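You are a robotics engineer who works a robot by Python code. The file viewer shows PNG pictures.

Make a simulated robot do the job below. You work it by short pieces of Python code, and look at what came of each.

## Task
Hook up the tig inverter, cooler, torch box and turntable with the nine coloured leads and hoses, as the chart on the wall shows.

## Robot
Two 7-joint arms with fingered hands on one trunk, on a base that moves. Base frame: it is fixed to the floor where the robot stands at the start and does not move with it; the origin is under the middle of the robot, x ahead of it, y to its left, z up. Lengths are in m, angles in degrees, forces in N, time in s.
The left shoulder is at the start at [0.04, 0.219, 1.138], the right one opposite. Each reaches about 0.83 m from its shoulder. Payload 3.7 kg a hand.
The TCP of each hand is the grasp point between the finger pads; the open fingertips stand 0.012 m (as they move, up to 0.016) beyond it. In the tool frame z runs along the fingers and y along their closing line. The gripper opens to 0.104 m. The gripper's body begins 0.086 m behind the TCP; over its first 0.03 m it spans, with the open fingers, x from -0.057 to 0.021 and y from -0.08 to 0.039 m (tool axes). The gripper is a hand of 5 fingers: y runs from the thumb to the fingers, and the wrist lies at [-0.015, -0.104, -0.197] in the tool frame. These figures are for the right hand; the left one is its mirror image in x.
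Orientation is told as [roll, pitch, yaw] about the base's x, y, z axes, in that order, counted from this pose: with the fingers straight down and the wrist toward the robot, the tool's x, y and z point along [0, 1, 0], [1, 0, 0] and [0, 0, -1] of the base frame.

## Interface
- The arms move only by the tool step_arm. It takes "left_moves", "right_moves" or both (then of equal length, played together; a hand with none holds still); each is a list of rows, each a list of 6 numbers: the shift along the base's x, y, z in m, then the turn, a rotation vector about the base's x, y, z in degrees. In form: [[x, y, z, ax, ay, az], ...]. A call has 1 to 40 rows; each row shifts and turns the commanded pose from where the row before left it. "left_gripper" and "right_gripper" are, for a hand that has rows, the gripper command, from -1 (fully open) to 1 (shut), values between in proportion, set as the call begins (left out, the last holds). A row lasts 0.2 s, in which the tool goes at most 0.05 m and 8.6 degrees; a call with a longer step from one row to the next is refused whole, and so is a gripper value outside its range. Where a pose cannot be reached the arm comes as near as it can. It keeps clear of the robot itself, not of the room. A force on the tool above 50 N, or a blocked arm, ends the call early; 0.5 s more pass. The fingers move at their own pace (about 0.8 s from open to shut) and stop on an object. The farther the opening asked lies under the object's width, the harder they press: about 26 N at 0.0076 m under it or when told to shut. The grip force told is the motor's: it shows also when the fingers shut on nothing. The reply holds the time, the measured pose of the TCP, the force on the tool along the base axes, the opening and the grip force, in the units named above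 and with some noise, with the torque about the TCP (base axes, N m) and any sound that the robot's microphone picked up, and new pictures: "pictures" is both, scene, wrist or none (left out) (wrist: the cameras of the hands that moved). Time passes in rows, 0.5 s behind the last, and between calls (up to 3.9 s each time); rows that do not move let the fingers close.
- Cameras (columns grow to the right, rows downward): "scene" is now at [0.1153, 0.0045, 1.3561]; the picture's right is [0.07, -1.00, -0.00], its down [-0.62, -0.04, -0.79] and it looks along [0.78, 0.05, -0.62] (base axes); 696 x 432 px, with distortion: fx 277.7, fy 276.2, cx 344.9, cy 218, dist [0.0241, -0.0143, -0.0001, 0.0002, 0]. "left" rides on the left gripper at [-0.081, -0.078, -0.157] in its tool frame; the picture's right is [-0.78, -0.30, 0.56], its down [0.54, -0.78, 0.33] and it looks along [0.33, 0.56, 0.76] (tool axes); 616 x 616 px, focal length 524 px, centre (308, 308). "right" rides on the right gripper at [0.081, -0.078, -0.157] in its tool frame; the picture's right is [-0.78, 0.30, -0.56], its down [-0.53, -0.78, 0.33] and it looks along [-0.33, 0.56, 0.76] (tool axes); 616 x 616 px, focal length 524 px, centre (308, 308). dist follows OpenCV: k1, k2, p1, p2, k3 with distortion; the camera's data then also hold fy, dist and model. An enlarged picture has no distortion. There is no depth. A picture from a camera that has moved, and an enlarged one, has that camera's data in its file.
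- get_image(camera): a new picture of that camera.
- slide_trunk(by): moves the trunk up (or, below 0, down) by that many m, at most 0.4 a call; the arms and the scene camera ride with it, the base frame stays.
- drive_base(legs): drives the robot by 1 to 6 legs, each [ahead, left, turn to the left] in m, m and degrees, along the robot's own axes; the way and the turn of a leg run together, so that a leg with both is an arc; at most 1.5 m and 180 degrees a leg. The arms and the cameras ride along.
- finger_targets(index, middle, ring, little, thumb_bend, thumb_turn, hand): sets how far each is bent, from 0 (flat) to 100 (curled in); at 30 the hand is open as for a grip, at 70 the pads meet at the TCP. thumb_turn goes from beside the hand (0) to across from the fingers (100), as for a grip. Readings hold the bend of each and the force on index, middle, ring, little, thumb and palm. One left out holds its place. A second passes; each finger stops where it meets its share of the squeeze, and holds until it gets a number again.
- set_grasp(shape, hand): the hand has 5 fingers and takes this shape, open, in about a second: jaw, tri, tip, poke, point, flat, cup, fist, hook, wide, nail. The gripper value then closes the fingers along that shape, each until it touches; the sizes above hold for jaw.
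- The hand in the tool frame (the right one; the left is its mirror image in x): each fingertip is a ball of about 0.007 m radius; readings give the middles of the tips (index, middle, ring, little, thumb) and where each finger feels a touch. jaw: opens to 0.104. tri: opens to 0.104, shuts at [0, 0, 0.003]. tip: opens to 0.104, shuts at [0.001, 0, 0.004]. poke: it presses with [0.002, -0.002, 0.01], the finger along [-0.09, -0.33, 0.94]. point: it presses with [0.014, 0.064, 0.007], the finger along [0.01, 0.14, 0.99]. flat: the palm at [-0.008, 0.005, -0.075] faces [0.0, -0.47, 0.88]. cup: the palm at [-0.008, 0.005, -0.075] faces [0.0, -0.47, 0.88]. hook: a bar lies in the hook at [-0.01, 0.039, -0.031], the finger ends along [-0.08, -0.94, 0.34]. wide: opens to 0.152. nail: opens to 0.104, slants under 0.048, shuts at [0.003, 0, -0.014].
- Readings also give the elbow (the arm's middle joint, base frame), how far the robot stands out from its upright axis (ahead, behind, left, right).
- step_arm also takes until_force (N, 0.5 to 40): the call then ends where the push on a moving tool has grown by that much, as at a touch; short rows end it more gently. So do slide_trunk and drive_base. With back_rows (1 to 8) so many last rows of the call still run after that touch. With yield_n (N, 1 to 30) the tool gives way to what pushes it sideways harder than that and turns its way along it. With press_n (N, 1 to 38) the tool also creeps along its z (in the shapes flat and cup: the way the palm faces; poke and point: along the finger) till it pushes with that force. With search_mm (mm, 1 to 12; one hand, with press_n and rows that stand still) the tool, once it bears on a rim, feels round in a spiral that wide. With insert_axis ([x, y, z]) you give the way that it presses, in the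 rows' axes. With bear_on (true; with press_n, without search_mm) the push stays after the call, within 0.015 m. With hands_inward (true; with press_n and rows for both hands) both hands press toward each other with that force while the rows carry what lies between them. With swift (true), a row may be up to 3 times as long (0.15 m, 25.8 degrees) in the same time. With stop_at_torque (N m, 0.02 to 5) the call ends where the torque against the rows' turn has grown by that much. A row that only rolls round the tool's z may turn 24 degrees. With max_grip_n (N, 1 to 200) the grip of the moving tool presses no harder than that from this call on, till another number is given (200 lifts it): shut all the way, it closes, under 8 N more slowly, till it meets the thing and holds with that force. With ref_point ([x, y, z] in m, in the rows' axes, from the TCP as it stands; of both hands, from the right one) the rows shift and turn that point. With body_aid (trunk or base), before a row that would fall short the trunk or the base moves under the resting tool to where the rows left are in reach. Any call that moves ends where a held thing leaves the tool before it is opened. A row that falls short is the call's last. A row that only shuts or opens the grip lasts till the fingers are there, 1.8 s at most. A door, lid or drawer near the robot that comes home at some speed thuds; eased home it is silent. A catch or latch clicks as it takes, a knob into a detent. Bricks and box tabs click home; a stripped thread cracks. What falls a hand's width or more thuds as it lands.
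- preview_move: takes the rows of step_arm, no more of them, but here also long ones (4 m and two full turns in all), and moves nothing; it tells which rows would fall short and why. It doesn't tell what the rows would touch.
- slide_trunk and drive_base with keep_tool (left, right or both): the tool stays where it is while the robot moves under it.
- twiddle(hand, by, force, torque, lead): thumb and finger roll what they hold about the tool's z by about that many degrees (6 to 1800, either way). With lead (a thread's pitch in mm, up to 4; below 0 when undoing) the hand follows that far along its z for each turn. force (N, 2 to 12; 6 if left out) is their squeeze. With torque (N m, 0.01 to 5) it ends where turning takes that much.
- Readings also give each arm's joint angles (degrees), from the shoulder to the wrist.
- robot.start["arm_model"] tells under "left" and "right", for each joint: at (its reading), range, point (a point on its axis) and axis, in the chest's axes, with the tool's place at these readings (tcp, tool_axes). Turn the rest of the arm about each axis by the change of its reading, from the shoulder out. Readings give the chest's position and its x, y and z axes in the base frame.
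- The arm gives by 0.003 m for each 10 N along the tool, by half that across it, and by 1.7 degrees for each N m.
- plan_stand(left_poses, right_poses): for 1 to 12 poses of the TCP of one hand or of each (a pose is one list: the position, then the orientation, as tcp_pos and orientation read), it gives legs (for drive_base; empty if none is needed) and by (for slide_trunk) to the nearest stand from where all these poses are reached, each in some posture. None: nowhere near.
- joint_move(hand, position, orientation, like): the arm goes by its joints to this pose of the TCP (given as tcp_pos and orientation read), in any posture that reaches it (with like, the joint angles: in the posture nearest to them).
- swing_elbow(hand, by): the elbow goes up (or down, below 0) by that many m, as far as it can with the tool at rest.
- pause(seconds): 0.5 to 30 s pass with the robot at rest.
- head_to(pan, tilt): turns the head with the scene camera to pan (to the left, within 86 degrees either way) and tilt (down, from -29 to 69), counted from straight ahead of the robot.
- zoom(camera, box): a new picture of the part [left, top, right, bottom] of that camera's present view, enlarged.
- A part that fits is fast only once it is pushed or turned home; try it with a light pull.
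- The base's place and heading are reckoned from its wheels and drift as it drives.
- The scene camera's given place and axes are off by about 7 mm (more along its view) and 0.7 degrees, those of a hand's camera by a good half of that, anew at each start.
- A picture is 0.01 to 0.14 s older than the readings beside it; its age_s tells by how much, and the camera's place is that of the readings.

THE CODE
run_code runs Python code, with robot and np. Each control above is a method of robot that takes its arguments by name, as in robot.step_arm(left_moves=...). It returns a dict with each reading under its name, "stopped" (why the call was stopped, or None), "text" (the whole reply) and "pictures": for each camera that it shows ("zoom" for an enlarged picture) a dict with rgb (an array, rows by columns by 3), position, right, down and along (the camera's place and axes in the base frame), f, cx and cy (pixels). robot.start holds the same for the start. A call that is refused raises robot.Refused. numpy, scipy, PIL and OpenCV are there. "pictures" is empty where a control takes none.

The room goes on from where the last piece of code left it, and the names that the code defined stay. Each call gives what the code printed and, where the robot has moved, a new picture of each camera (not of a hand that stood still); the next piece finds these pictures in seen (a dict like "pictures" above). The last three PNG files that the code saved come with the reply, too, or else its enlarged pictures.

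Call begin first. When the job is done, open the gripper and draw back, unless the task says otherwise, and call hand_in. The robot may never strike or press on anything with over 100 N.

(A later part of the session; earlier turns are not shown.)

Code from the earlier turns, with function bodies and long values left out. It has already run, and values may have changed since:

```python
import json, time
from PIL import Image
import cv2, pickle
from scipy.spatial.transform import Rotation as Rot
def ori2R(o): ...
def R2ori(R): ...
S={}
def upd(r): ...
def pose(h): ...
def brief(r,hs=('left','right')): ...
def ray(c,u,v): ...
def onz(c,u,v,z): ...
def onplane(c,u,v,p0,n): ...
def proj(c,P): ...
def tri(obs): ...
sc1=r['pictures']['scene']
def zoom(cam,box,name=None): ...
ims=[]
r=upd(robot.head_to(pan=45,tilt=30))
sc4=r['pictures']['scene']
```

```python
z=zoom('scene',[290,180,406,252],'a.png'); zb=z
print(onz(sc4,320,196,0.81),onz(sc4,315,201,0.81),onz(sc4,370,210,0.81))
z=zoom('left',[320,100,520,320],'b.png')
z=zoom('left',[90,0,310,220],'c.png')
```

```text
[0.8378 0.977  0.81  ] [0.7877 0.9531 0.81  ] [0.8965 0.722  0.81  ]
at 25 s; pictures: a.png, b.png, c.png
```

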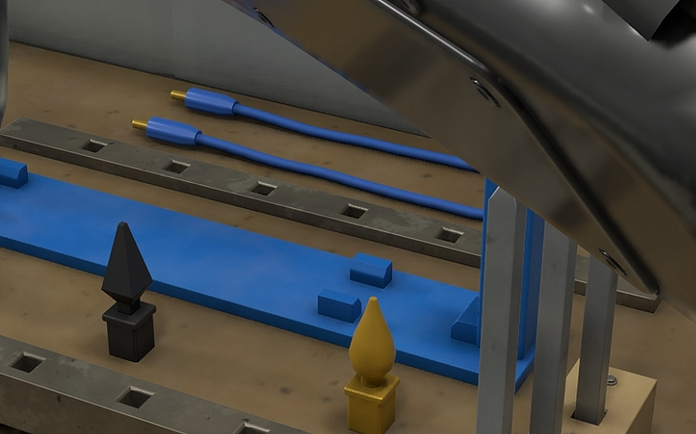

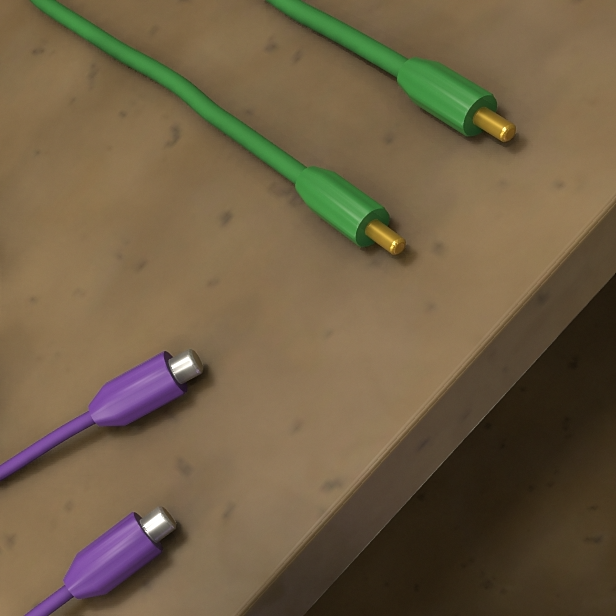

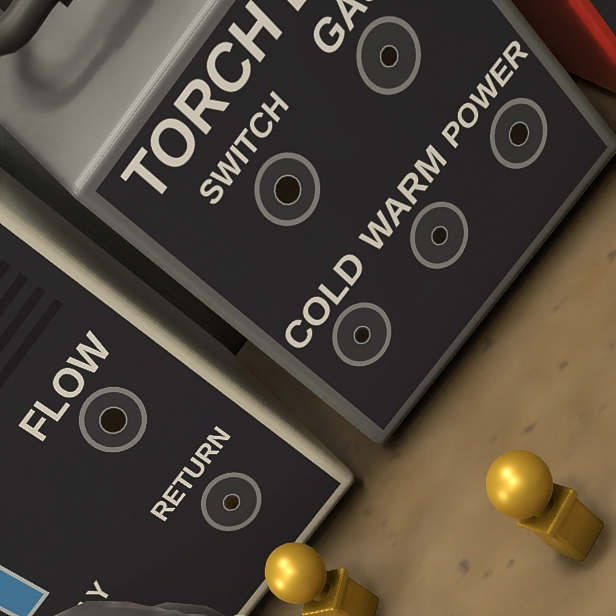

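```python
AM=robot.start['arm_model']
def rodr(a,t):
    K=np.array([[0,-a[2],a[1]],[a[2],0,-a[0]],[-a[1],a[0],0]]);return np.eye(3)+np.sin(t)*K+(1-np.cos(t))*K@K
MOD={}
for h in('left','right'):
    m=AM[h];ax=np.array(m['axis']);ax/=np.linalg.norm(ax,axis=1)[:,None]
    Rt=np.array(m['tool_axes']).T;U,_,V=np.linalg.svd(Rt)
    MOD[h]=dict(at=np.array(m['at']),ax=ax,pt=np.array(m['point']),tcp=np.array(m['tcp']),R=U@V,rng=np.array(m['range']))
def fkc(h,q,full=False):
    m=MOD[h];R=np.eye(3);t=np.zeros(3);P=[];A=[]
    for i in range(7):
        P.append(R@m['pt'][i]+t);A.append(R@m['ax'][i])
        Ri=rodr(m['ax'][i],np.radians(q[i]-m['at'][i]));ti=m['pt'][i]-Ri@m['pt'][i]
        t=R@ti+t;R=R@Ri
    p=R@m['tcp']+t;Rr=R@m['R']
    return (p,Rr,np.array(P),np.array(A)) if full else (p,Rr)
def chest(): return np.array(S['chest position']),np.array(S['chest axes']).T
def fk(h,q,ch=None):
    c,C=ch or chest();p,R,P,A=fkc(h,q,True);return C@p+c,C@R,P@C.T+c
for h in('left','right'):
    p,R,P=fk(h,S[h+'_joint angles']);print(p,S[h+'_tcp_pos'],R2ori(R),S[h+'_orientation'],P[3],S[h+'_elbow'])
    print(fkc(h,[0,0,0,0,0,0,0],True))
print(S['stands out'],S['trunk travel left (down, up)'])
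for uv in [(0,408),(150,370),(350,311),(565,248),(470,183),(212,229),(273,219),(279,218),(336,210),(342,208),(420,196)]:
    print(uv,onz(sc1,*uv,0.80))
print('curtain',onz(sc1,510,352,0),onz(sc1,452,380,0),onz(sc1,590,432,0),'leg',onz(sc1,438,383,0))
```

```text
[0.3122 0.0777 1.1062] [0.3152, 0.0761, 1.104] [-0.0284 -0.0035  0.0191] [0.1, 0.1, 0.1] [0.2692 0.3792 1.2856] [0.2709, 0.3797, 1.2841]
(array([ 0.004 ,  0.2044, -0.8301]), array([[ 0.    ,  0.7999, -0.6001],
       [ 1.    , -0.0009, -0.0011],
       [-0.0014, -0.6001, -0.7999]]), array([[ 0.0375,  0.152 ,  0.0005],
       [ 0.0375,  0.2205,  0.0004],
       [ 0.0377,  0.2204, -0.0948],
       [ 0.0581,  0.2201, -0.3168],
       [ 0.0383,  0.22  , -0.4105],
       [ 0.0388,  0.2197, -0.6096],
       [ 0.039 ,  0.2196, -0.6647]]), array([[ 0.    , -1.    ,  0.0012],
       [ 1.    ,  0.    ,  0.0021],
       [-0.0022,  0.0013,  1.    ],
       [ 0.0001, -1.    ,  0.0013],
       [-0.002 ,  0.0013,  1.    ],
       [-0.    , -1.    ,  0.0013],
       [-0.0021,  0.0014,  1.    ]]))
[ 0.3294 -0.3101  1.1055] [0.3329, -0.3116, 1.104] [ 0.0206 -0.0501  0.036 ] [0.0, 0.1, -0.1] [ 0.1008 -0.5304  1.1335] [0.1035, -0.5327, 1.1328]
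(array([ 0.004 , -0.2038, -0.8295]), array([[ 0.0001,  0.8   , -0.6001],
       [ 1.    , -0.0008, -0.001 ],
       [-0.0013, -0.6001, -0.8   ]]), array([[ 0.0375, -0.1492,  0.0009],
       [ 0.0374, -0.2178,  0.0009],
       [ 0.0377, -0.2179, -0.0942],
       [ 0.0582, -0.2182, -0.3162],
       [ 0.0384, -0.2182, -0.4099],
       [ 0.0387, -0.2185, -0.609 ],
       [ 0.0389, -0.2186, -0.664 ]]), array([[ 0.    , -1.    ,  0.0012],
       [-1.    , -0.    , -0.0022],
       [ 0.0022, -0.0012, -1.    ],
       [ 0.    , -1.    ,  0.0013],
       [ 0.0022, -0.0014, -1.    ],
       [-0.    , -1.    ,  0.0014],
       [ 0.0022, -0.0013, -1.    ]]))
[0.408, 0.361, 0.445, 0.604] [-0.375, 0.096]
(0, 408) [0.3217 0.6153 0.8   ]
(150, 370) [0.394  0.3812 0.8   ]
(350, 311) [ 0.5287 -0.0129  0.8   ]
(565, 248) [ 0.7551 -0.6651  0.8   ]
(470, 183) [ 1.1749 -0.5351  0.8   ]
(212, 229) [0.8515 0.4388 0.8   ]
(273, 219) [0.9088 0.2496 0.8   ]
(279, 218) [0.9149 0.2299 0.8   ]
(336, 210) [0.966  0.0312 0.8   ]
(342, 208) [0.9795 0.0093 0.8   ]
(420, 196) [ 1.0664 -0.2986  0.8   ]
curtain [ 0.877  -0.8291  0.    ] [ 0.7424 -0.4962  0.    ] [ 0.5394 -0.9908  0.    ] leg [ 0.7292 -0.428   0.    ]
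at 25 s; pictures: none, as the robot has not moved
```

```python
def rows_to(p0,Ra,p1,Rb,v=0.04,w=7.0,n=None):
    dp=np.array(p1)-p0; rv=Rot.from_matrix(Rb@Ra.T).as_rotvec(degrees=True)
    if n is None: n=max(1,int(np.ceil(max(np.linalg.norm(dp)/v,np.linalg.norm(rv)/w))))
    return [list(np.r_[dp/n,rv/n])]*n
def goto(h,p=None,R=None,v=0.04,w=7.0,hold=1,**kw):
    p0,Ra=pose(h)
    if p is None:p=p0
    if R is None:R=Ra
    rows=rows_to(p0,Ra,p,R,v,w)+[[0]*6]*hold
    r=None
    for i in range(0,len(rows),40):
        r=upd(robot.step_arm(**{h+'_moves':rows[i:i+40]},**kw))
        if r['stopped']: print('STOPPED',r['stopped']);break
    e=np.linalg.norm(pose(h)[0]-p);ea=np.degrees(Rot.from_matrix(pose(h)[1]@R.T).magnitude())
    if e>0.004 or ea>1.5: print('  off target',h,round(e,4),round(ea,1))
    return r
def pv(h,p,R):
    p0,Ra=pose(h);return robot.preview_move(**{h+'_moves':rows_to(p0,Ra,p,R,n=1)})['text']
print(pv('left',[0.15,0.5,1.12],ori2R([0,0,45])))
print(pv('right',[0.15,-0.5,1.12],ori2R([0,0,-45])))
r=goto('left',[0.15,0.5,1.12],ori2R([0,0,45]));brief(r)
r=goto('right',[0.15,-0.5,1.12],ori2R([0,0,-45]));brief(r)
print(r['stands out'])
for i in range(4):
    r=upd(robot.pause(seconds=0.5));print(r['left_tcp_pos'],r['right_tcp_pos'],r['chest position'],r['chest axes'][2],r['robot x, y, heading'])
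r=upd(robot.head_to(pan=15,tilt=40))
```

```text
left hand would fall short: row 1 (row 1: joint 4 at its end (1 is at the shoulder); short by 0.372 m and 37.0 degrees; another posture of the arm reaches the last pose; with body_aid the robot looks for a place from which the rows are in reach)
left fingertips at the last pose, as now bent (base frame): [[0.195, 0.537, 1.117], [0.183, 0.55, 1.116], [0.172, 0.563, 1.12], [0.159, 0.571, 1.139], [0.107, 0.459, 1.118]]
every row is in reach
right fingertips at the last pose, as now bent (base frame): [[0.194, -0.536, 1.117], [0.183, -0.548, 1.116], [0.171, -0.56, 1.12], [0.159, -0.57, 1.139], [0.107, -0.457, 1.118]]
  off target left 0.3708 36.6
left pos [0.2863, 0.1554, 1.108] ori [0.2, 0.3, 8.4] F [0.0, 0.1, 0.6] open 0.1038 ff [0.0, 0.0, 0.0, 0.0, 0.0, 0.0] q [129.1, 49.0, -78.4, 143.6, 102.6, -101.8, 102.3]
right pos [0.3329, -0.3114, 1.1042] ori [0.0, 0.1, -0.1] F [-0.3, -0.4, 1.2] open 0.1038 ff [0.0, 0.0, 0.1, 0.1, 0.1, 0.1] q [69.9, 80.6, -24.5, 135.0, -89.3, 101.8, -130.4]
left pos [0.2852, 0.1551, 1.1086] ori [0.2, 0.2, 8.4] F [0.0, 0.2, -0.8] open 0.1038 ff [0.0, 0.0, 0.1, 0.1, 0.0, 0.0] q [129.6, 49.1, -78.8, 143.6, 102.7, -101.5, 102.2]
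right pos [0.1493, -0.5012, 1.1214] ori [0.3, 0.0, -44.9] F [0.0, -0.4, 0.1] open 0.1038 ff [0.0, 0.0, 0.0, 0.0, 0.0, 0.0] q [88.3, 136.4, -43.1, 132.1, -82.6, 95.1, -137.8]
[0.36, 0.362, 0.512, 0.581]
[0.2851, 0.1551, 1.1085] [0.1493, -0.5012, 1.1214] [-0.0014, -0.0005, 1.1357] [-0.0009, -0.0008, 1.0] [-0.0011, 0.0001, -0.1]
[0.2851, 0.1551, 1.1085] [0.1492, -0.5012, 1.1215] [-0.0014, -0.0005, 1.1357] [-0.0009, -0.0008, 1.0] [-0.0011, 0.0001, -0.1]
[0.2851, 0.1551, 1.1085] [0.1492, -0.5012, 1.1215] [-0.0014, -0.0005, 1.1357] [-0.0009, -0.0008, 1.0] [-0.0011, 0.0001, -0.1]
[0.2851, 0.1551, 1.1085] [0.1492, -0.5012, 1.1214] [-0.0014, -0.0005, 1.1357] [-0.0009, -0.0008, 1.0] [-0.0011, 0.0001, -0.1]
at 33 s; pictures: scene, right, left
```

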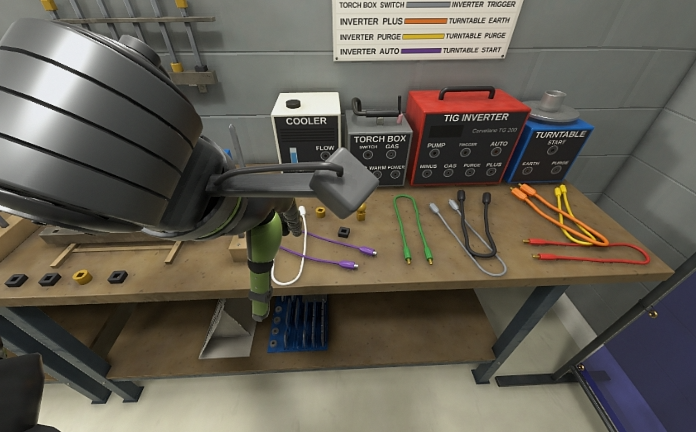

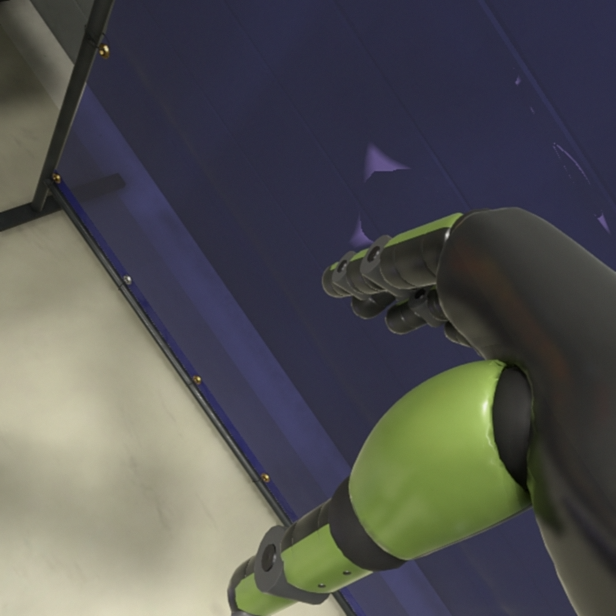

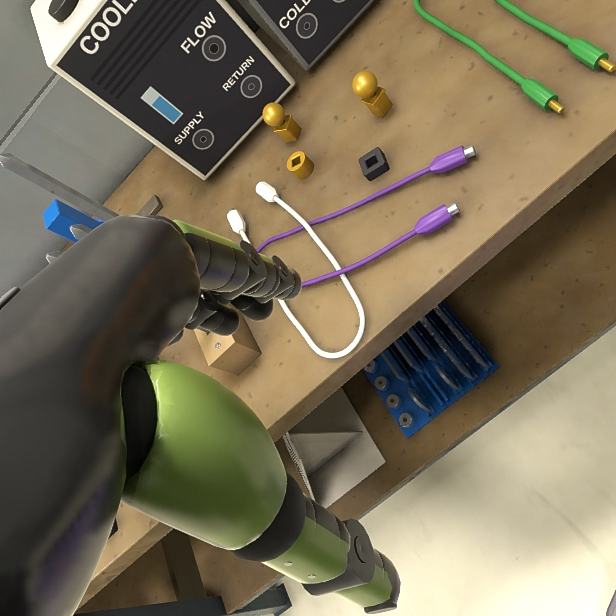

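```python
def path_rows(h,wps,v=0.04,w=7.0):
    p0,Ra=pose(h);rows=[]
    for p,R in wps:
        if p is None:p=p0
        if R is None:R=Ra
        rows+=rows_to(p0,Ra,p,R,v,w);p0,Ra=np.array(p,float),R
    return rows,p0,Ra
def go(h,wps,v=0.04,w=7.0,hold=1,check=True,**kw):
    rows,p,R=path_rows(h,wps,v,w)
    if check:
        pr=rows if len(rows)<=40 else path_rows(h,wps,0.2,30)[0]
        t=robot.preview_move(**{h+'_moves':pr})['text']
        if not t.startswith('every row'): raise RuntimeError(t.split('\n')[0])
    rows=rows+[[0]*6]*hold
    for i in range(0,len(rows),40):
        r=upd(robot.step_arm(**{h+'_moves':rows[i:i+40]},**kw))
        if r['stopped']: print('STOPPED',r['stopped']);break
    e=np.linalg.norm(pose(h)[0]-p);ea=np.degrees(Rot.from_matrix(pose(h)[1]@R.T).magnitude())
    if e>0.004 or ea>1.5: print('  off target',h,round(e,4),round(ea,1))
    return r
r=go('left',[([0.35,0.25,1.12],ori2R([0,0,10])),([0.30,0.45,1.14],ori2R([0,0,35])),([0.12,0.55,1.14],ori2R([0,0,60]))]);brief(r)
print(r['stands out'])
r=upd(robot.head_to(pan=15,tilt=40))
```

```text
left pos [0.1191, 0.5521, 1.1396] ori [-0.1, -0.1, 60.1] F [-0.2, 1.1, -0.4] open 0.1038 ff [0.1, 0.1, 0.0, 0.1, 0.0, 0.1] q [98.6, 131.9, -48.7, 127.2, 83.9, -108.4, 46.2]
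right pos [0.1488, -0.4992, 1.1203] ori [0.3, -0.1, -44.9] F [1.2, 0.6, -0.5] open 0.1038 ff [0.0, 0.0, 0.0, 0.0, 0.1, 0.1] q [92.3, 136.8, -48.8, 134.9, -85.9, 94.4, -137.3]
[0.26, 0.349, 0.633, 0.58]
at 38 s; pictures: scene, left
```

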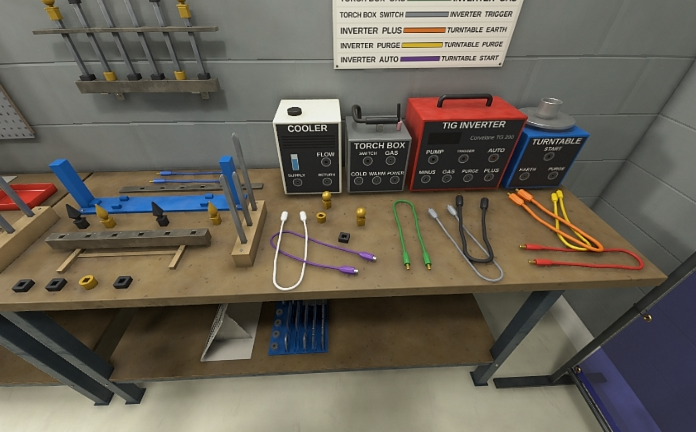

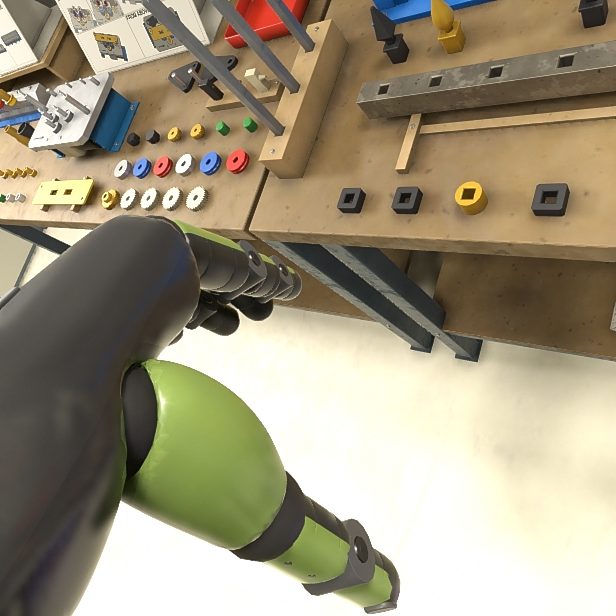

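```python
sc5=r['pictures']['scene']
Image.fromarray(sc5['rgb']).resize((1392,864),Image.LANCZOS).save('a.png')
for uv in [(473,386),(487,386),(125,404),(141,403),(496,388),(577,388),(497,377)]:
    print(uv,onz(sc5,*uv,0))
E=np.array([onz(sc5,*uv,0.81) for uv in [(0,306),(200,300),(400,291),(667,280)]]);print(E)
print(np.degrees(np.arctan2(E[-1,0]-E[0,0],E[0,1]-E[-1,1])))
z=zoom('scene',[260,80,600,290],'b.png')
z=zoom('scene',[80,120,310,270],'c.png')
```

```text
(473, 386) [ 0.713  -0.4047  0.    ]
(487, 386) [ 0.7293 -0.4647  0.    ]
(125, 404) [0.2576 1.0313 0.    ]
(141, 403) [ 0.2785  0.9684 -0.    ]
(496, 388) [ 0.7311 -0.5021  0.    ]
(577, 388) [ 0.8234 -0.8484  0.    ]
(497, 377) [ 0.7808 -0.5131  0.    ]
[[ 0.249   0.8805  0.81  ]
 [ 0.3828  0.4467  0.81  ]
 [ 0.5275 -0.0013  0.81  ]
 [ 0.7327 -0.6397  0.81  ]]
17.65065643207412
at 38 s; pictures: a.png, b.png, c.png
```

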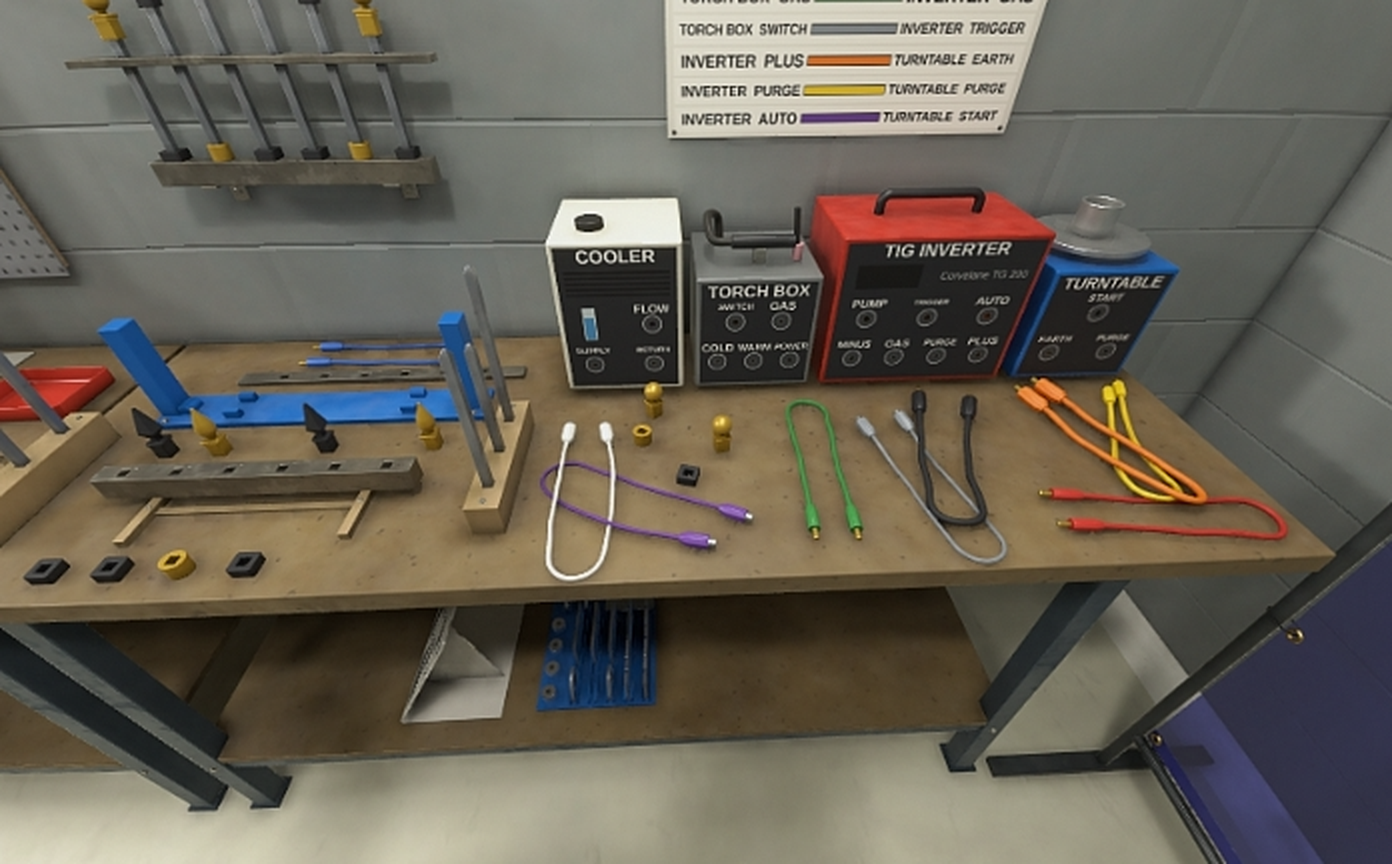

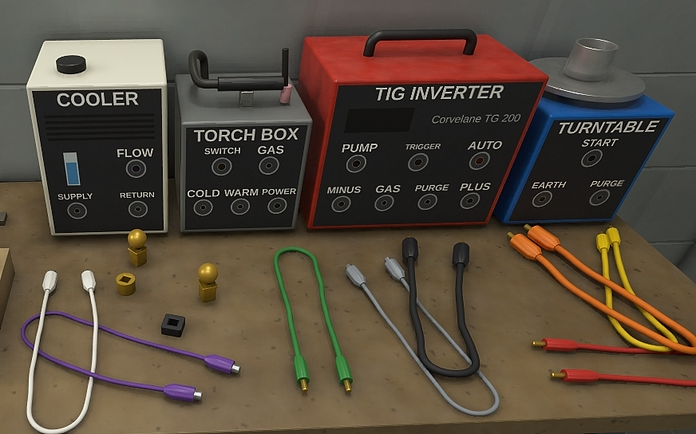

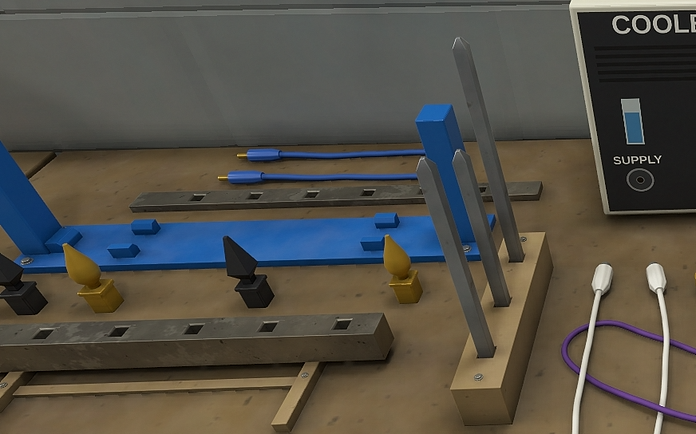

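```python
r=upd(robot.drive_base(legs=[[0,0,17.8],[0.15,-0.25,0]]));brief(r);print(r['robot x, y, heading'],r['stands out'],r['chest position'],r['chest axes'])
r=upd(robot.head_to(pan=0,tilt=42))
```

```text
left pos [0.16, 0.3754, 1.1421] ori [-0.1, -0.1, 78.3] F [0.1, -0.3, 0.9] open 0.1038 ff [0.1, 0.0, 0.0, 0.0, 0.0, 0.1] q [98.5, 131.8, -48.6, 127.2, 83.9, -108.4, 46.3]
right pos [0.5137, -0.6155, 1.1217] ori [0.1, -0.2, -26.7] F [0.2, 0.9, 0.4] open 0.1038 ff [0.1, 0.1, 0.1, 0.0, 0.0, 0.1] q [92.4, 136.9, -48.8, 135.2, -86.2, 94.2, -137.5]
[0.2166, -0.1856, 18.4] [0.26, 0.349, 0.632, 0.581] [0.2142, -0.1875, 1.1574] [[0.9501, 0.3118, 0.0022], [-0.3118, 0.9501, 0.0], [-0.0021, -0.0007, 1.0]]
at 43 s; pictures: scene, right, left
```

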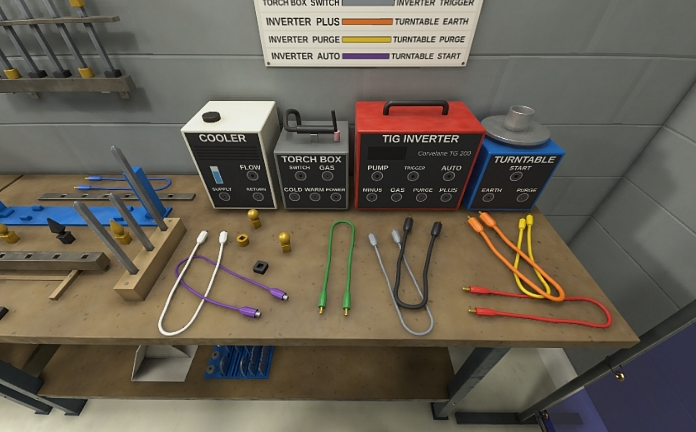

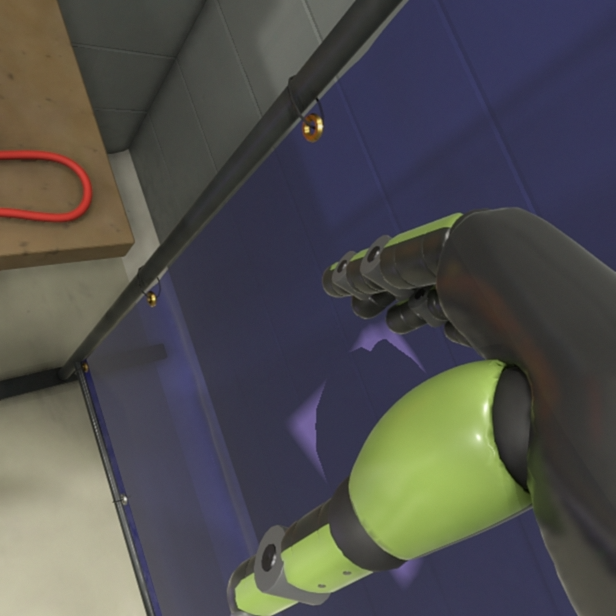

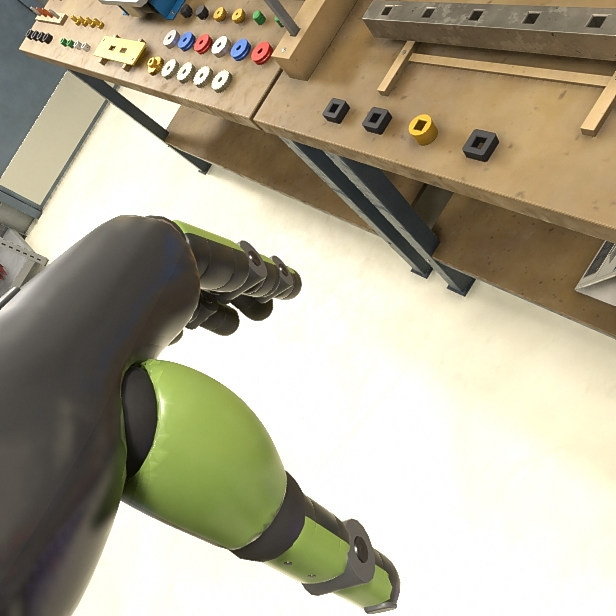

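```python
def Rz(d): return Rot.from_euler('z',d,degrees=True).as_matrix()
def Ry(d): return Rot.from_euler('y',d,degrees=True).as_matrix()
def Rx(d): return Rot.from_euler('x',d,degrees=True).as_matrix()
WB={'R':Rz(-17.8),'t':np.zeros(3)}   # p_W = R p_B + t
def toW(p): return np.array(p)@WB['R'].T+WB['t']
def toB(p): return (np.array(p)-WB['t'])@WB['R']
def pose(h): return toW(S[h+'_tcp_pos']),WB['R']@ori2R(S[h+'_orientation'])
def chest(): return toW(S['chest position']),WB['R']@np.array(S['chest axes']).T
def basew():
    x,y,hd=S['robot x, y, heading'];p=toW([x,y,0]);return p[0],p[1],hd+np.degrees(np.arctan2(WB['R'][1,0],WB['R'][0,0]))
def force(h): return WB['R']@np.array(S[h+'_ft_force'])
def rowB(row): return [float(x) for x in np.r_[WB['R'].T@np.array(row[:3]),WB['R'].T@np.array(row[3:])]]
def rows_to(p0,Ra,p1,Rb,v=0.04,w=7.0,n=None):
    dp=np.array(p1)-p0; rv=Rot.from_matrix(Rb@Ra.T).as_rotvec(degrees=True)
    if n is None: n=max(1,int(np.ceil(max(np.linalg.norm(dp)/v,np.linalg.norm(rv)/w))))
    return [rowB(np.r_[dp/n,rv/n])]*n
def brief(r=None,hs=('left','right')):
    if isinstance(hs,str):hs=[hs]
    for h in hs:
        p,R=pose(h)
        print(h,'p',p,'ori',R2ori(R).round(1),'F',force(h).round(1),'open',S[h+'_opening'],'ff',S[h+'_finger forces'],'q',S[h+'_joint angles'])
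    if r is not None and r.get('stopped'): print('STOPPED',r['stopped'])
CAL={k:np.zeros(6) for k in('scene','left','right')}
def camW(c,name,cal=None,wb=None):
    wb=wb or WB
    A=np.array([c['right'],c['down'],c['along']]).T
    U,_,V=np.linalg.svd(A);A=U@V
    x=(cal or CAL)[name]
    p=np.array(c['position'])+A@x[:3];A=A@Rot.from_rotvec(x[3:]).as_matrix()
    d=dict(c);A=wb['R']@A
    d.update(position=wb['R']@p+wb['t'],right=A[:,0],down=A[:,1],along=A[:,2],raw=c,name=name)
    return d
def snap(name): 
    r=robot.get_image(camera=name);return camW(r['pictures'][name],name)
def zoomW(name,box): return camW(zoom(name,box),name)
sc6=snap('scene')
pix={'c_supply':(223,196),'c_return':(258,196),'c_flow':(253,175),'t_cold':(294,197),'t_warm':(314.5,197),'t_power':(335.5,197),'t_switch':(300.5,175.5),'t_gas':(327.5,175.5),
'i_minus':(372,197),'i_gas':(396,197),'i_purge':(421,197),'i_plus':(445,197),'i_pump':(377.5,175.5),'i_trigger':(413,175.5),'i_auto':(449,175.5),'u_earth':(488.5,197),'u_purge':(522.5,197),'u_start':(515,175.5)}
pix5={'c_supply':(297.5,182),'c_return':(327,181.5),'c_flow':(326,162),'t_cold':(359,181),'t_warm':(377,180.5),'t_power':(395,180),'t_switch':(367.5,161),'t_gas':(390.5,160.5),
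'i_minus':(425.5,179),'i_gas':(447,178.5),'i_purge':(468,178),'i_plus':(488.5,177.5),'i_pump':(433,159.5),'i_trigger':(463,158.5),'i_auto':(493,158),'u_earth':(524,176.5),'u_purge':(553,175.5),'u_start':(548.5,156.5)}
s5=camW(sc5,'scene')
SOCK={}
for k in pix:
    print(k,tri([(sc6,*pix[k]),(s5,*pix5[k])]))
    SOCK[k]=onplane(sc6,*pix[k],[0.915,0,0],np.array([1.,0,0]))
print(SOCK,basew())
```

```text
c_supply (array([0.882 , 0.1055, 0.8891]), [0.0014, 0.0014])
c_return (array([0.8915, 0.0103, 0.8823]), [0.0015, 0.0015])
c_flow (array([0.8957, 0.0105, 0.9515]), [0.0011, 0.0011])
t_cold (array([ 0.883 , -0.0947,  0.8861]), [0.0013, 0.0013])
t_warm (array([ 0.8806, -0.1534,  0.888 ]), [0.0016, 0.0016])
t_power (array([ 0.8815, -0.213 ,  0.8875]), [0.0017, 0.0017])
t_switch (array([ 0.889 , -0.1197,  0.9552]), [0.0011, 0.0011])
t_gas (array([ 0.8898, -0.1925,  0.9548]), [0.0013, 0.0013])
i_minus (array([ 0.8888, -0.3172,  0.883 ]), [0.0012, 0.0012])
i_gas (array([ 0.8787, -0.384 ,  0.89  ]), [0.0021, 0.0021])
i_purge (array([ 0.8808, -0.455 ,  0.8884]), [0.0023, 0.0023])
i_plus (array([ 0.878 , -0.5214,  0.8903]), [0.0028, 0.0028])
i_pump (array([ 0.8893, -0.3274,  0.9551]), [0.0018, 0.0018])
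i_trigger (array([ 0.8871, -0.422 ,  0.9569]), [0.0017, 0.0017])
i_auto (array([ 0.8878, -0.5184,  0.9561]), [0.0023, 0.0023])
u_earth (array([ 0.887 , -0.6478,  0.8843]), [0.0025, 0.0025])
u_purge (array([ 0.875 , -0.7343,  0.8931]), [0.0032, 0.0032])
u_start (array([ 0.8719, -0.6825,  0.9657]), [0.0033, 0.0033])
{'c_supply': array([0.915 , 0.1239, 0.8654]), 'c_return': array([0.915 , 0.0199, 0.8661]), 'c_flow': array([0.915 , 0.0183, 0.9402]), 't_cold': array([ 0.915 , -0.0868,  0.863 ]), 't_warm': array([ 0.915 , -0.1481,  0.8634]), 't_power': array([ 0.915 , -0.2108,  0.8637]), 't_switch': array([ 0.915 , -0.1145,  0.9394]), 't_gas': array([ 0.915 , -0.1901,  0.9398]), 'i_minus': array([ 0.915 , -0.3197,  0.8643]), 'i_gas': array([ 0.915 , -0.3911,  0.8646]), 'i_purge': array([ 0.915 , -0.4651,  0.8649]), 'i_plus': array([ 0.915 , -0.536 ,  0.8652]), 'i_pump': array([ 0.915 , -0.3301,  0.9403]), 'i_trigger': array([ 0.915 , -0.429 ,  0.9406]), 'i_auto': array([ 0.915 , -0.5288,  0.9408]), 'u_earth': array([ 0.915 , -0.6635,  0.8656]), 'u_purge': array([ 0.915 , -0.7625,  0.866 ]), 'u_start': array([ 0.915 , -0.7101,  0.9411])} (np.float64(0.14949417786679484), np.float64(-0.2429288183479496), np.float64(0.5999999999999979))
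at 43 s; pictures: none, as the robot has not moved
```

```python
from scipy.optimize import least_squares
from scipy.ndimage import map_coordinates, gaussian_filter
for k in pix: SOCK[k]=onplane(sc6,*pix[k],[0.885,0,0],np.array([1.,0,0]))
def rectify(c,P,half=0.03,res=0.00025,e1=(0,-1,0),e2=(0,0,-1)):
    n=int(round(half/res));g=np.arange(-n,n+1)*res
    X=np.array(P)+g[None,:,None]*np.array(e1)+g[:,None,None]*np.array(e2)
    uv=proj(c,X).astype(np.float32)
    return cv2.remap(c['rgb'],uv[...,0],uv[...,1],cv2.INTER_CUBIC)
def ik(h,p,R,q0,ch=None,iters=80):
    c,C=ch or chest();pc=C.T@(np.array(p)-c);Rc=C.T@R;m=MOD[h];q=np.array(q0,float)
    lo,hi=m['rng'][:,0]+1,m['rng'][:,1]-1
    for it in range(iters):
        pp,RR,P,A=fkc(h,q,True)
        e=np.r_[pc-pp,0.3*Rot.from_matrix(Rc@RR.T).as_rotvec()]
        if np.linalg.norm(e)<1e-4:return q,0.
        J=np.vstack([np.cross(A,pp-P).T,0.3*A.T])
        dq=J.T@np.linalg.solve(J@J.T+1e-4*np.eye(6),e)
        blk=((q<=lo)&(dq<0))|((q>=hi)&(dq>0))
        if blk.any():
            J[:,blk]=0;dq=J.T@np.linalg.solve(J@J.T+1e-4*np.eye(6),e)
        dq=np.degrees(dq);dq*=min(1,15/max(1e-9,np.abs(dq).max()))
        q=np.clip(q+dq,lo,hi)
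    return q,float(np.linalg.norm(e))
print(pv('right',[0.55,-0.6,1.1],ori2R([0,-25,0])))
r=go('right',[([0.45,-0.68,1.12],ori2R([0,-10,-20])),([0.58,-0.55,1.10],ori2R([0,-25,10]))],hold=3);brief(r,'right')
c=snap('right')
ims=[rectify(sc6,SOCK[k]) for k in SOCK]
Image.fromarray(np.vstack([np.hstack(ims[i:i+6]) for i in (0,6,12)])).save('a.png')
```

```text
every row is in reach
right fingertips at the last pose, as now bent (base frame): [[0.758, -0.381, 1.12], [0.764, -0.397, 1.12], [0.768, -0.414, 1.123], [0.763, -0.431, 1.14], [0.658, -0.42, 1.072]]
right p [ 0.5821 -0.5513  1.0993] ori [ -0.  -25.1  10.1] F [-0.5 -0.   0. ] open 0.1038 ff [0.0, 0.1, 0.1, 0.0, 0.0, 0.1] q [77.9, 93.4, -57.8, 135.1, -113.3, 53.1, -137.0]
at 47 s; pictures: scene, right, a.png
```

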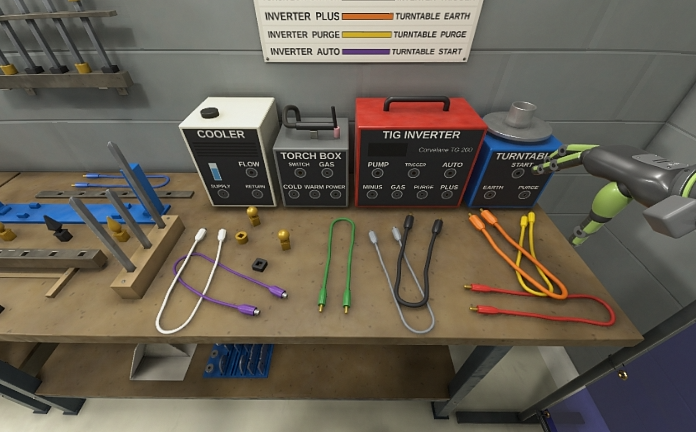

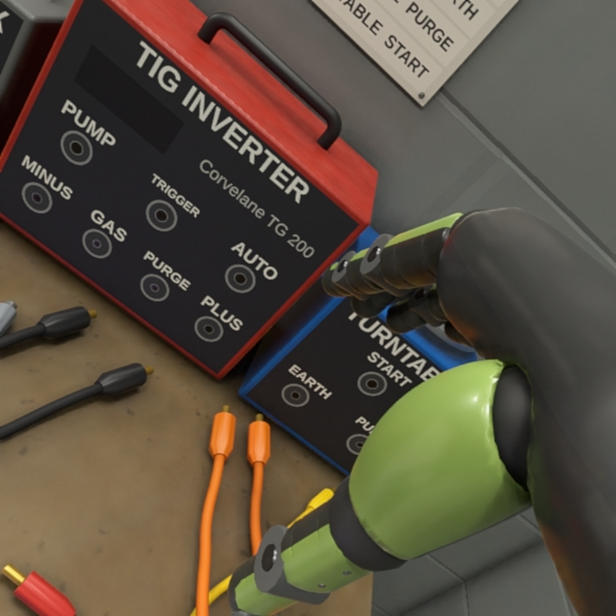

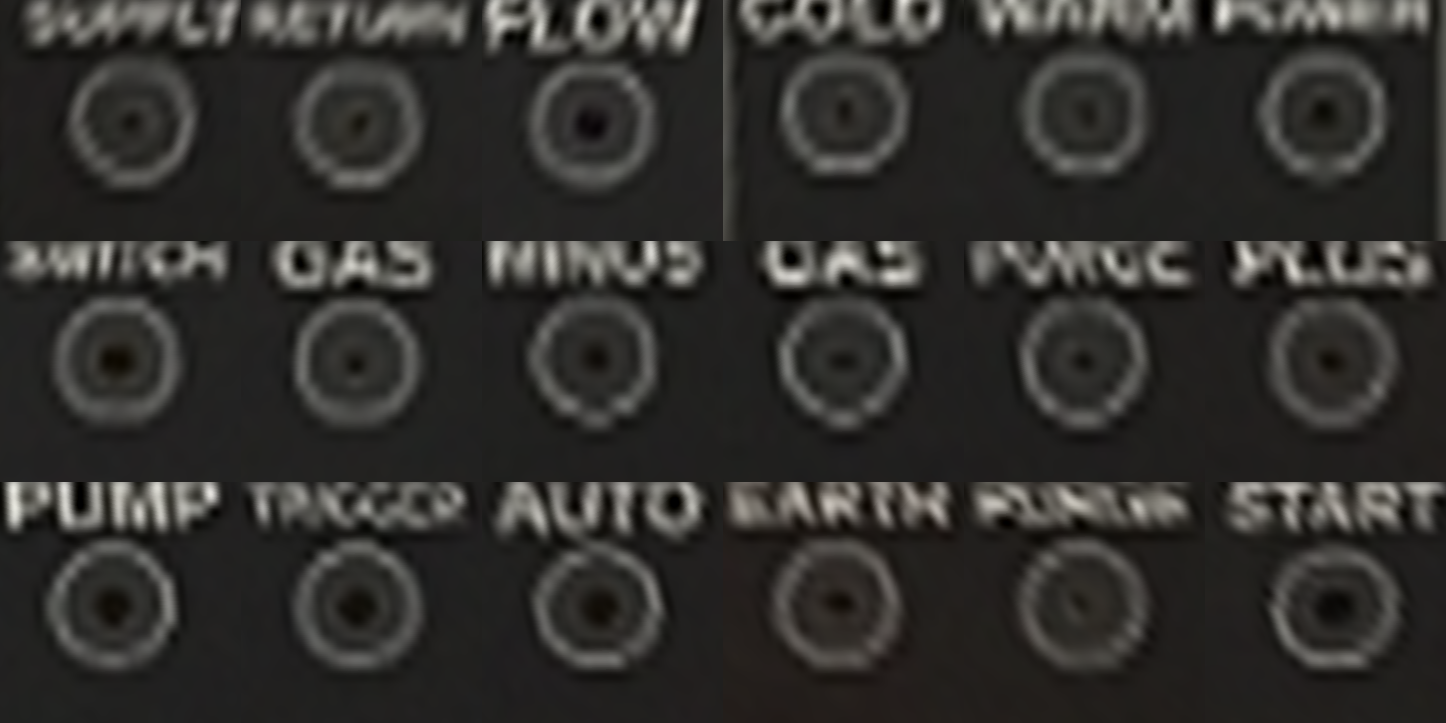

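```python
RR=0.0143
def findring(c,P,search=0.02,ret_img=False):
    res=0.0004;half=search+0.02
    im=rectify(c,P,half,res);g=cv2.cvtColor(im,cv2.COLOR_RGB2GRAY).astype(np.float32)
    n=int(0.018/res);yy,xx=np.mgrid[-n:n+1,-n:n+1]*res;rr=np.hypot(xx,yy)
    T=np.exp(-((rr-RR)/0.0014)**2).astype(np.float32);M=((rr<0.0178)&(rr>0.009)).astype(np.float32)
    cc=cv2.matchTemplate(g,T,cv2.TM_CCOEFF_NORMED,mask=M);cc[~np.isfinite(cc)]=0;cc[cc>1.01]=0
    iy,ix=np.unravel_index(cc.argmax(),cc.shape);sc=cc.max();cx,cy=ix+n,iy+n
    gs=gaussian_filter(g,0.8)
    th=np.linspace(0,2*np.pi,72,endpoint=False);rs=np.arange(0.011,0.0176,0.0001)/res
    for it in range(2):
        pr=map_coordinates(gs,[cy+np.sin(th)[:,None]*rs,cx+np.cos(th)[:,None]*rs],order=1)
        w=np.clip(pr-(pr.max(1,keepdims=True)+np.median(pr,1,keepdims=True))/2,0,None)+1e-9
        rad=(w*rs).sum(1)/w.sum(1)
        A=np.c_[np.ones(72),np.cos(th),np.sin(th),np.cos(2*th),np.sin(2*th)];ok=np.ones(72,bool)
        for j in range(3):
            x=np.linalg.lstsq(A[ok],rad[ok],rcond=None)[0];e=rad-A@x;ok=np.abs(e)<max(2.5*np.median(np.abs(e))*1.48,0.25)
        cx+=x[1];cy+=x[2]
    m=(g.shape[0]-1)/2
    Q=np.array(P)+np.array([0,-(cx-m)*res,-(cy-m)*res])
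    out=dict(Q=Q,uv=proj(c,Q),score=float(sc),rms=float(np.std(e[ok])*res),nin=int(ok.sum()),rad=x[0]*res)
    if ret_img:
        im=im.copy();cv2.circle(im,(int(round(cx)),int(round(cy))),2,(255,0,0),-1);out['img']=im
    return out
def zoom_at(name,c,P,half=0.045):
    uv=proj(c,P);d=np.linalg.norm(np.array(P)-c['position']);H,W_=c['rgb'].shape[:2]
    s=max(half/d*c['f']*1.15,H/12);sx=s*W_/H
    u=np.clip(uv[0],sx,W_-sx);v=np.clip(uv[1],s,H-s)
    return zoomW(name,[u-sx,v-s,u+sx,v+s])
def obs_sockets(name,keys=None,search=0.02,zoomed=True,verbose=False,minscore=0.6):
    c=snap(name);H,W_=c['rgb'].shape[:2];out=[]
    for k in keys or SOCK:
        if (SOCK[k]-c['position'])@c['along']<0.05:continue
        uv=proj(c,SOCK[k])
        if not(12<uv[0]<W_-12 and 12<uv[1]<H-12):continue
        f=findring(c,SOCK[k],search)
        if f['score']<minscore-0.1:continue
        cz=c
        if zoomed:
            cz=zoom_at(name,c,f['Q'],0.025);f=findring(cz,f['Q'],0.004)
        if verbose:print(k,(f['Q']-SOCK[k])*1000,round(f['score'],2),round(f['rms']*1000,2),f['nin'],round(f['rad']*1000,2))
        if f['score']>minscore and f['nin']>55 and f['rms']<0.0004:
            raw={a:b for a,b in cz['raw'].items() if a!='rgb'}
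            out.append((name,k,raw,f['uv']))
    return out
t=time.time()
OBS=[obs_sockets('right',verbose=True)];print(time.time()-t)
OBS.append(obs_sockets('scene',verbose=True));print(time.time()-t,robot.get_image(camera='scene').get('clock'))
Image.fromarray(np.zeros((8,8,3),np.uint8)).save('a.png')
```

```text
i_minus [ 0.     -7.2622 -8.9588] 0.9 0.01 72 14.05
i_gas [ 0.     -8.7197 -8.4796] 0.89 0.01 72 14.05
i_purge [ 0.     -8.2345 -7.9588] 0.88 0.01 72 14.02
i_plus [ 0.     -9.7447 -7.4202] 0.87 0.01 72 13.99
i_pump [  0.      -6.5065 -10.2263] 0.9 0.02 72 14.07
i_trigger [ 0.     -7.2897 -9.526 ] 0.88 0.01 72 14.03
i_auto [ 0.     -6.7629 -8.7651] 0.87 0.01 72 13.99
u_earth [ 0.     -5.7559 -6.4982] 0.86 0.01 72 13.95
u_start [ 0.     -7.982  -7.1089] 0.83 0.01 72 13.89
8.3344144821167
c_supply [ 0.     -4.048  -1.9178] 0.87 0.02 72 14.05
c_return [ 0.     -0.1718 -2.4382] 0.86 0.02 72 14.04
c_flow [ 0.      1.6782 -2.1837] 0.87 0.02 72 14.06
t_cold [ 0.     -1.0603  0.5353] 0.86 0.02 72 14.04
t_warm [ 0.     -1.6187  0.2129] 0.85 0.03 72 14.03
t_power [ 0.     -0.7727 -0.1116] 0.87 0.03 72 14.05
t_switch [ 0.     -0.2521 -1.371 ] 0.86 0.02 72 14.05
t_gas [ 0.      0.6516 -1.7864] 0.85 0.02 72 14.05
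i_minus [ 0.      0.3902 -0.6062] 0.86 0.02 72 14.02
i_gas [ 0.     -1.1276 -0.9372] 0.87 0.02 72 14.05
i_purge [ 0.     -0.9221 -1.2201] 0.87 0.02 72 14.05
i_plus [ 0.     -2.9495 -1.5752] 0.87 0.02 72 14.06
i_pump [ 0.      0.7473 -2.3577] 0.88 0.02 72 14.07
i_trigger [ 0.     -0.3163 -2.4787] 0.88 0.02 72 14.07
i_auto [ 0.     -0.5005 -2.7688] 0.87 0.02 72 14.08
u_earth [ 0.      0.0539 -1.8468] 0.88 0.02 72 14.04
u_purge [ 0.     -1.0005 -2.26  ] 0.88 0.02 72 14.05
u_start [ 0.     -3.6848 -2.8258] 0.86 0.02 72 14.04
24.686787605285645 None
at 47 s; pictures: a.png
```

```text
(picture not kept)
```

```python
SG={'right':1,'left':-1}
def Rins(h,a,roll=0,yaw=0,pitch=0):
    s=SG[h];a=np.radians(a)
    x=s*np.array([np.cos(a),0,np.sin(a)]);z=np.array([np.sin(a),0,-np.cos(a)]);y=np.cross(z,x)
    return Rz(yaw)@Ry(pitch)@Rx(roll)@np.array([x,y,z]).T
CAMT={}
for h in('left','right'):
    c=snap(h);p,R=pose(h)
    CAMT[h]=(R.T@(c['position']-p),R.T@np.array([c['right'],c['down'],c['along']]).T)
print(CAMT)
def viewpose(h,R,P,dist,uv=None):
    uv=uv or ((230,170) if h=='right' else (386,170))
    t,A=CAMT[h];d=A@np.array([(uv[0]-308)/524,(uv[1]-308)/524,1]);d/=np.linalg.norm(d)
    return np.array(P)-R@(t+d*dist)
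def see(h,**kw):
    upd(robot.pause(seconds=0.8))
    o=obs_sockets(h,zoomed=False,**kw);print(h,len(o),'sockets');return o
views=[(ori2R([0,-30,35]),'t_gas',0.42),(ori2R([-35,-35,20]),'i_pump',0.36),(ori2R([30,-35,20]),'i_gas',0.36),(ori2R([0,-45,-10]),'i_plus',0.36),(Rins('right',65,-10,35),'i_purge',0.34),(ori2R([0,-10,20]),'i_gas',0.36)]
for R,k,d in views:
    p=viewpose('right',R,SOCK[k],d);print(k,p,R2ori(R),ik('right',p,R,S['right_joint angles']))
```

```text
{'left': (array([-0.0812, -0.078 , -0.1553]), array([[-0.7751,  0.5353,  0.3357],
       [-0.2956, -0.7768,  0.5561],
       [ 0.5585,  0.3318,  0.7603]])), 'right': (array([ 0.0816, -0.0757, -0.1554]), array([[-0.7748, -0.5346, -0.3375],
       [ 0.2948, -0.7777,  0.5552],
       [-0.5593,  0.3307,  0.7601]]))}
t_gas [ 0.7016 -0.3807  0.982 ] [  0. -30.  35.] (array([  68.4835,   58.5323,  -72.7564,  112.3235, -132.4756,   30.9474, -144.961 ]), 0.0)
i_pump [ 0.6846 -0.3815  0.9576] [-35. -35.  20.] (array([ 116.4942,   13.5271, -145.9811,  122.0722, -162.5182,   88.4134,  -63.4645]), 0.0)
i_gas [ 0.7525 -0.5379  0.8422] [ 30. -35.  20.] (array([  79.0738,   51.5775, -124.6547,   59.2614, -135.6718,  -45.0484, -109.9364]), 0.0)
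i_plus [ 0.6833 -0.5414  0.8416] [ -0. -45. -10.] (array([  -5.2204,   19.8956,    7.5042,  109.5519, -163.    ,   25.0358, -171.    ]), 0.05379939490598046)
i_purge [ 0.7108 -0.3903  0.8492] [ 65. -10. -55.] (array([   0.795 ,  -22.    ,   14.1139,  103.8187, -163.    ,   23.9142, -151.4665]), 0.03012706439323681)
i_gas [ 0.7278 -0.4985  0.9616] [  0. -10.  20.] (array([  71.8116,   58.8551,  -67.915 ,   98.6015, -114.2995,   53.236 , -157.8241]), 0.0)
at 47 s; pictures: none, as the robot has not moved
```

```python
upd(robot.pause(seconds=1.0))
for h in('left','right'):
    c=snap(h);p,R=pose(h)
    CAMT[h]=(R.T@(c['position']-p),R.T@np.array([c['right'],c['down'],c['along']]).T)
print(CAMT['left'][0],CAMT['right'][0])
OBS=[see('right'),obs_sockets('scene')]
ims=[]
for p,o in [([0.68,-0.42,1.0],[0,-25,35]),([0.70,-0.48,0.98],[25,-25,30]),([0.72,-0.5,0.98],[0,-10,20]),([0.68,-0.40,0.98],[-30,-35,15]),([0.68,-0.50,0.98],[-30,-30,-10]),([0.70,-0.40,1.0],[10,-35,-15]),([0.70,-0.25,1.0],[0,-25,20])]:
    try:
        r=go('right',[(p,ori2R(o))]);brief(r,'right');OBS.append(see('right'));ims.append(cv2.resize(snap('right')['rgb'],(308,308)))
    except RuntimeError as e: print(e)
while len(ims)<8: ims.append(ims[0]*0)
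Image.fromarray(np.vstack([np.hstack(ims[:4]),np.hstack(ims[4:8])])).save('a.png')
```

```text
[-0.0812 -0.078  -0.1553] [ 0.0815 -0.0757 -0.1554]
right 9 sockets
right p [ 0.6813 -0.4181  1.0003] ori [ -0.2 -24.8  35.1] F [-0.2  0.4 -0.6] open 0.1038 ff [0.0, 0.1, 0.0, 0.0, 0.1, 0.0] q [69.9, 64.1, -66.4, 115.3, -115.8, 39.2, -157.3]
right 9 sockets
right hand would fall short: row 2, 3, 4 (row 2: joint 7 at its end (1 is at the shoulder); short by 0.009 m and 3.0 degrees; another posture of the arm reaches the last pose; with body_aid the robot looks for a place from which the rows are in reach)
right p [ 0.7195 -0.4996  0.9784] ori [-0.2 -9.8 19.9] F [-0.7 -0.2  0.6] open 0.1038 ff [0.0, 0.0, 0.0, 0.0, 0.0, 0.0] q [75.3, 60.5, -67.8, 101.5, -112.4, 56.6, -156.7]
right 6 sockets
right p [ 0.6801 -0.4026  0.9811] ori [-29.6 -35.3  15. ] F [0.3 0.1 0.3] open 0.1038 ff [0.0, 0.1, 0.0, 0.0, 0.0, 0.1] q [116.4, 27.3, -136.6, 127.1, -164.1, 88.5, -73.4]
right 8 sockets
right p [ 0.6813 -0.5     0.9826] ori [-30.  -30.1 -10. ] F [-0.9 -0.5  0.2] open 0.1038 ff [0.1, 0.0, 0.1, 0.0, 0.0, 0.0] q [117.3, 31.3, -134.5, 119.8, -145.0, 96.5, -76.1]
right 5 sockets
right p [ 0.6989 -0.4     0.9983] ori [  9.8 -35.2 -14.8] F [ 0.2  0.  -1. ] open 0.1038 ff [0.0, 0.0, 0.0, 0.0, 0.1, 0.0] q [112.4, 39.8, -125.7, 125.4, -163.1, 79.3, -56.8]
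right 7 sockets
right p [ 0.7001 -0.2512  1.0012] ori [  0.1 -25.1  20.1] F [-0.1  0.6  0.6] open 0.1038 ff [0.0, 0.0, 0.0, 0.0, 0.0, 0.0] q [117.4, 24.6, -123.3, 112.6, -148.6, 49.5, -76.0]
right 9 sockets
at 65 s; pictures: scene, right, a.png
```

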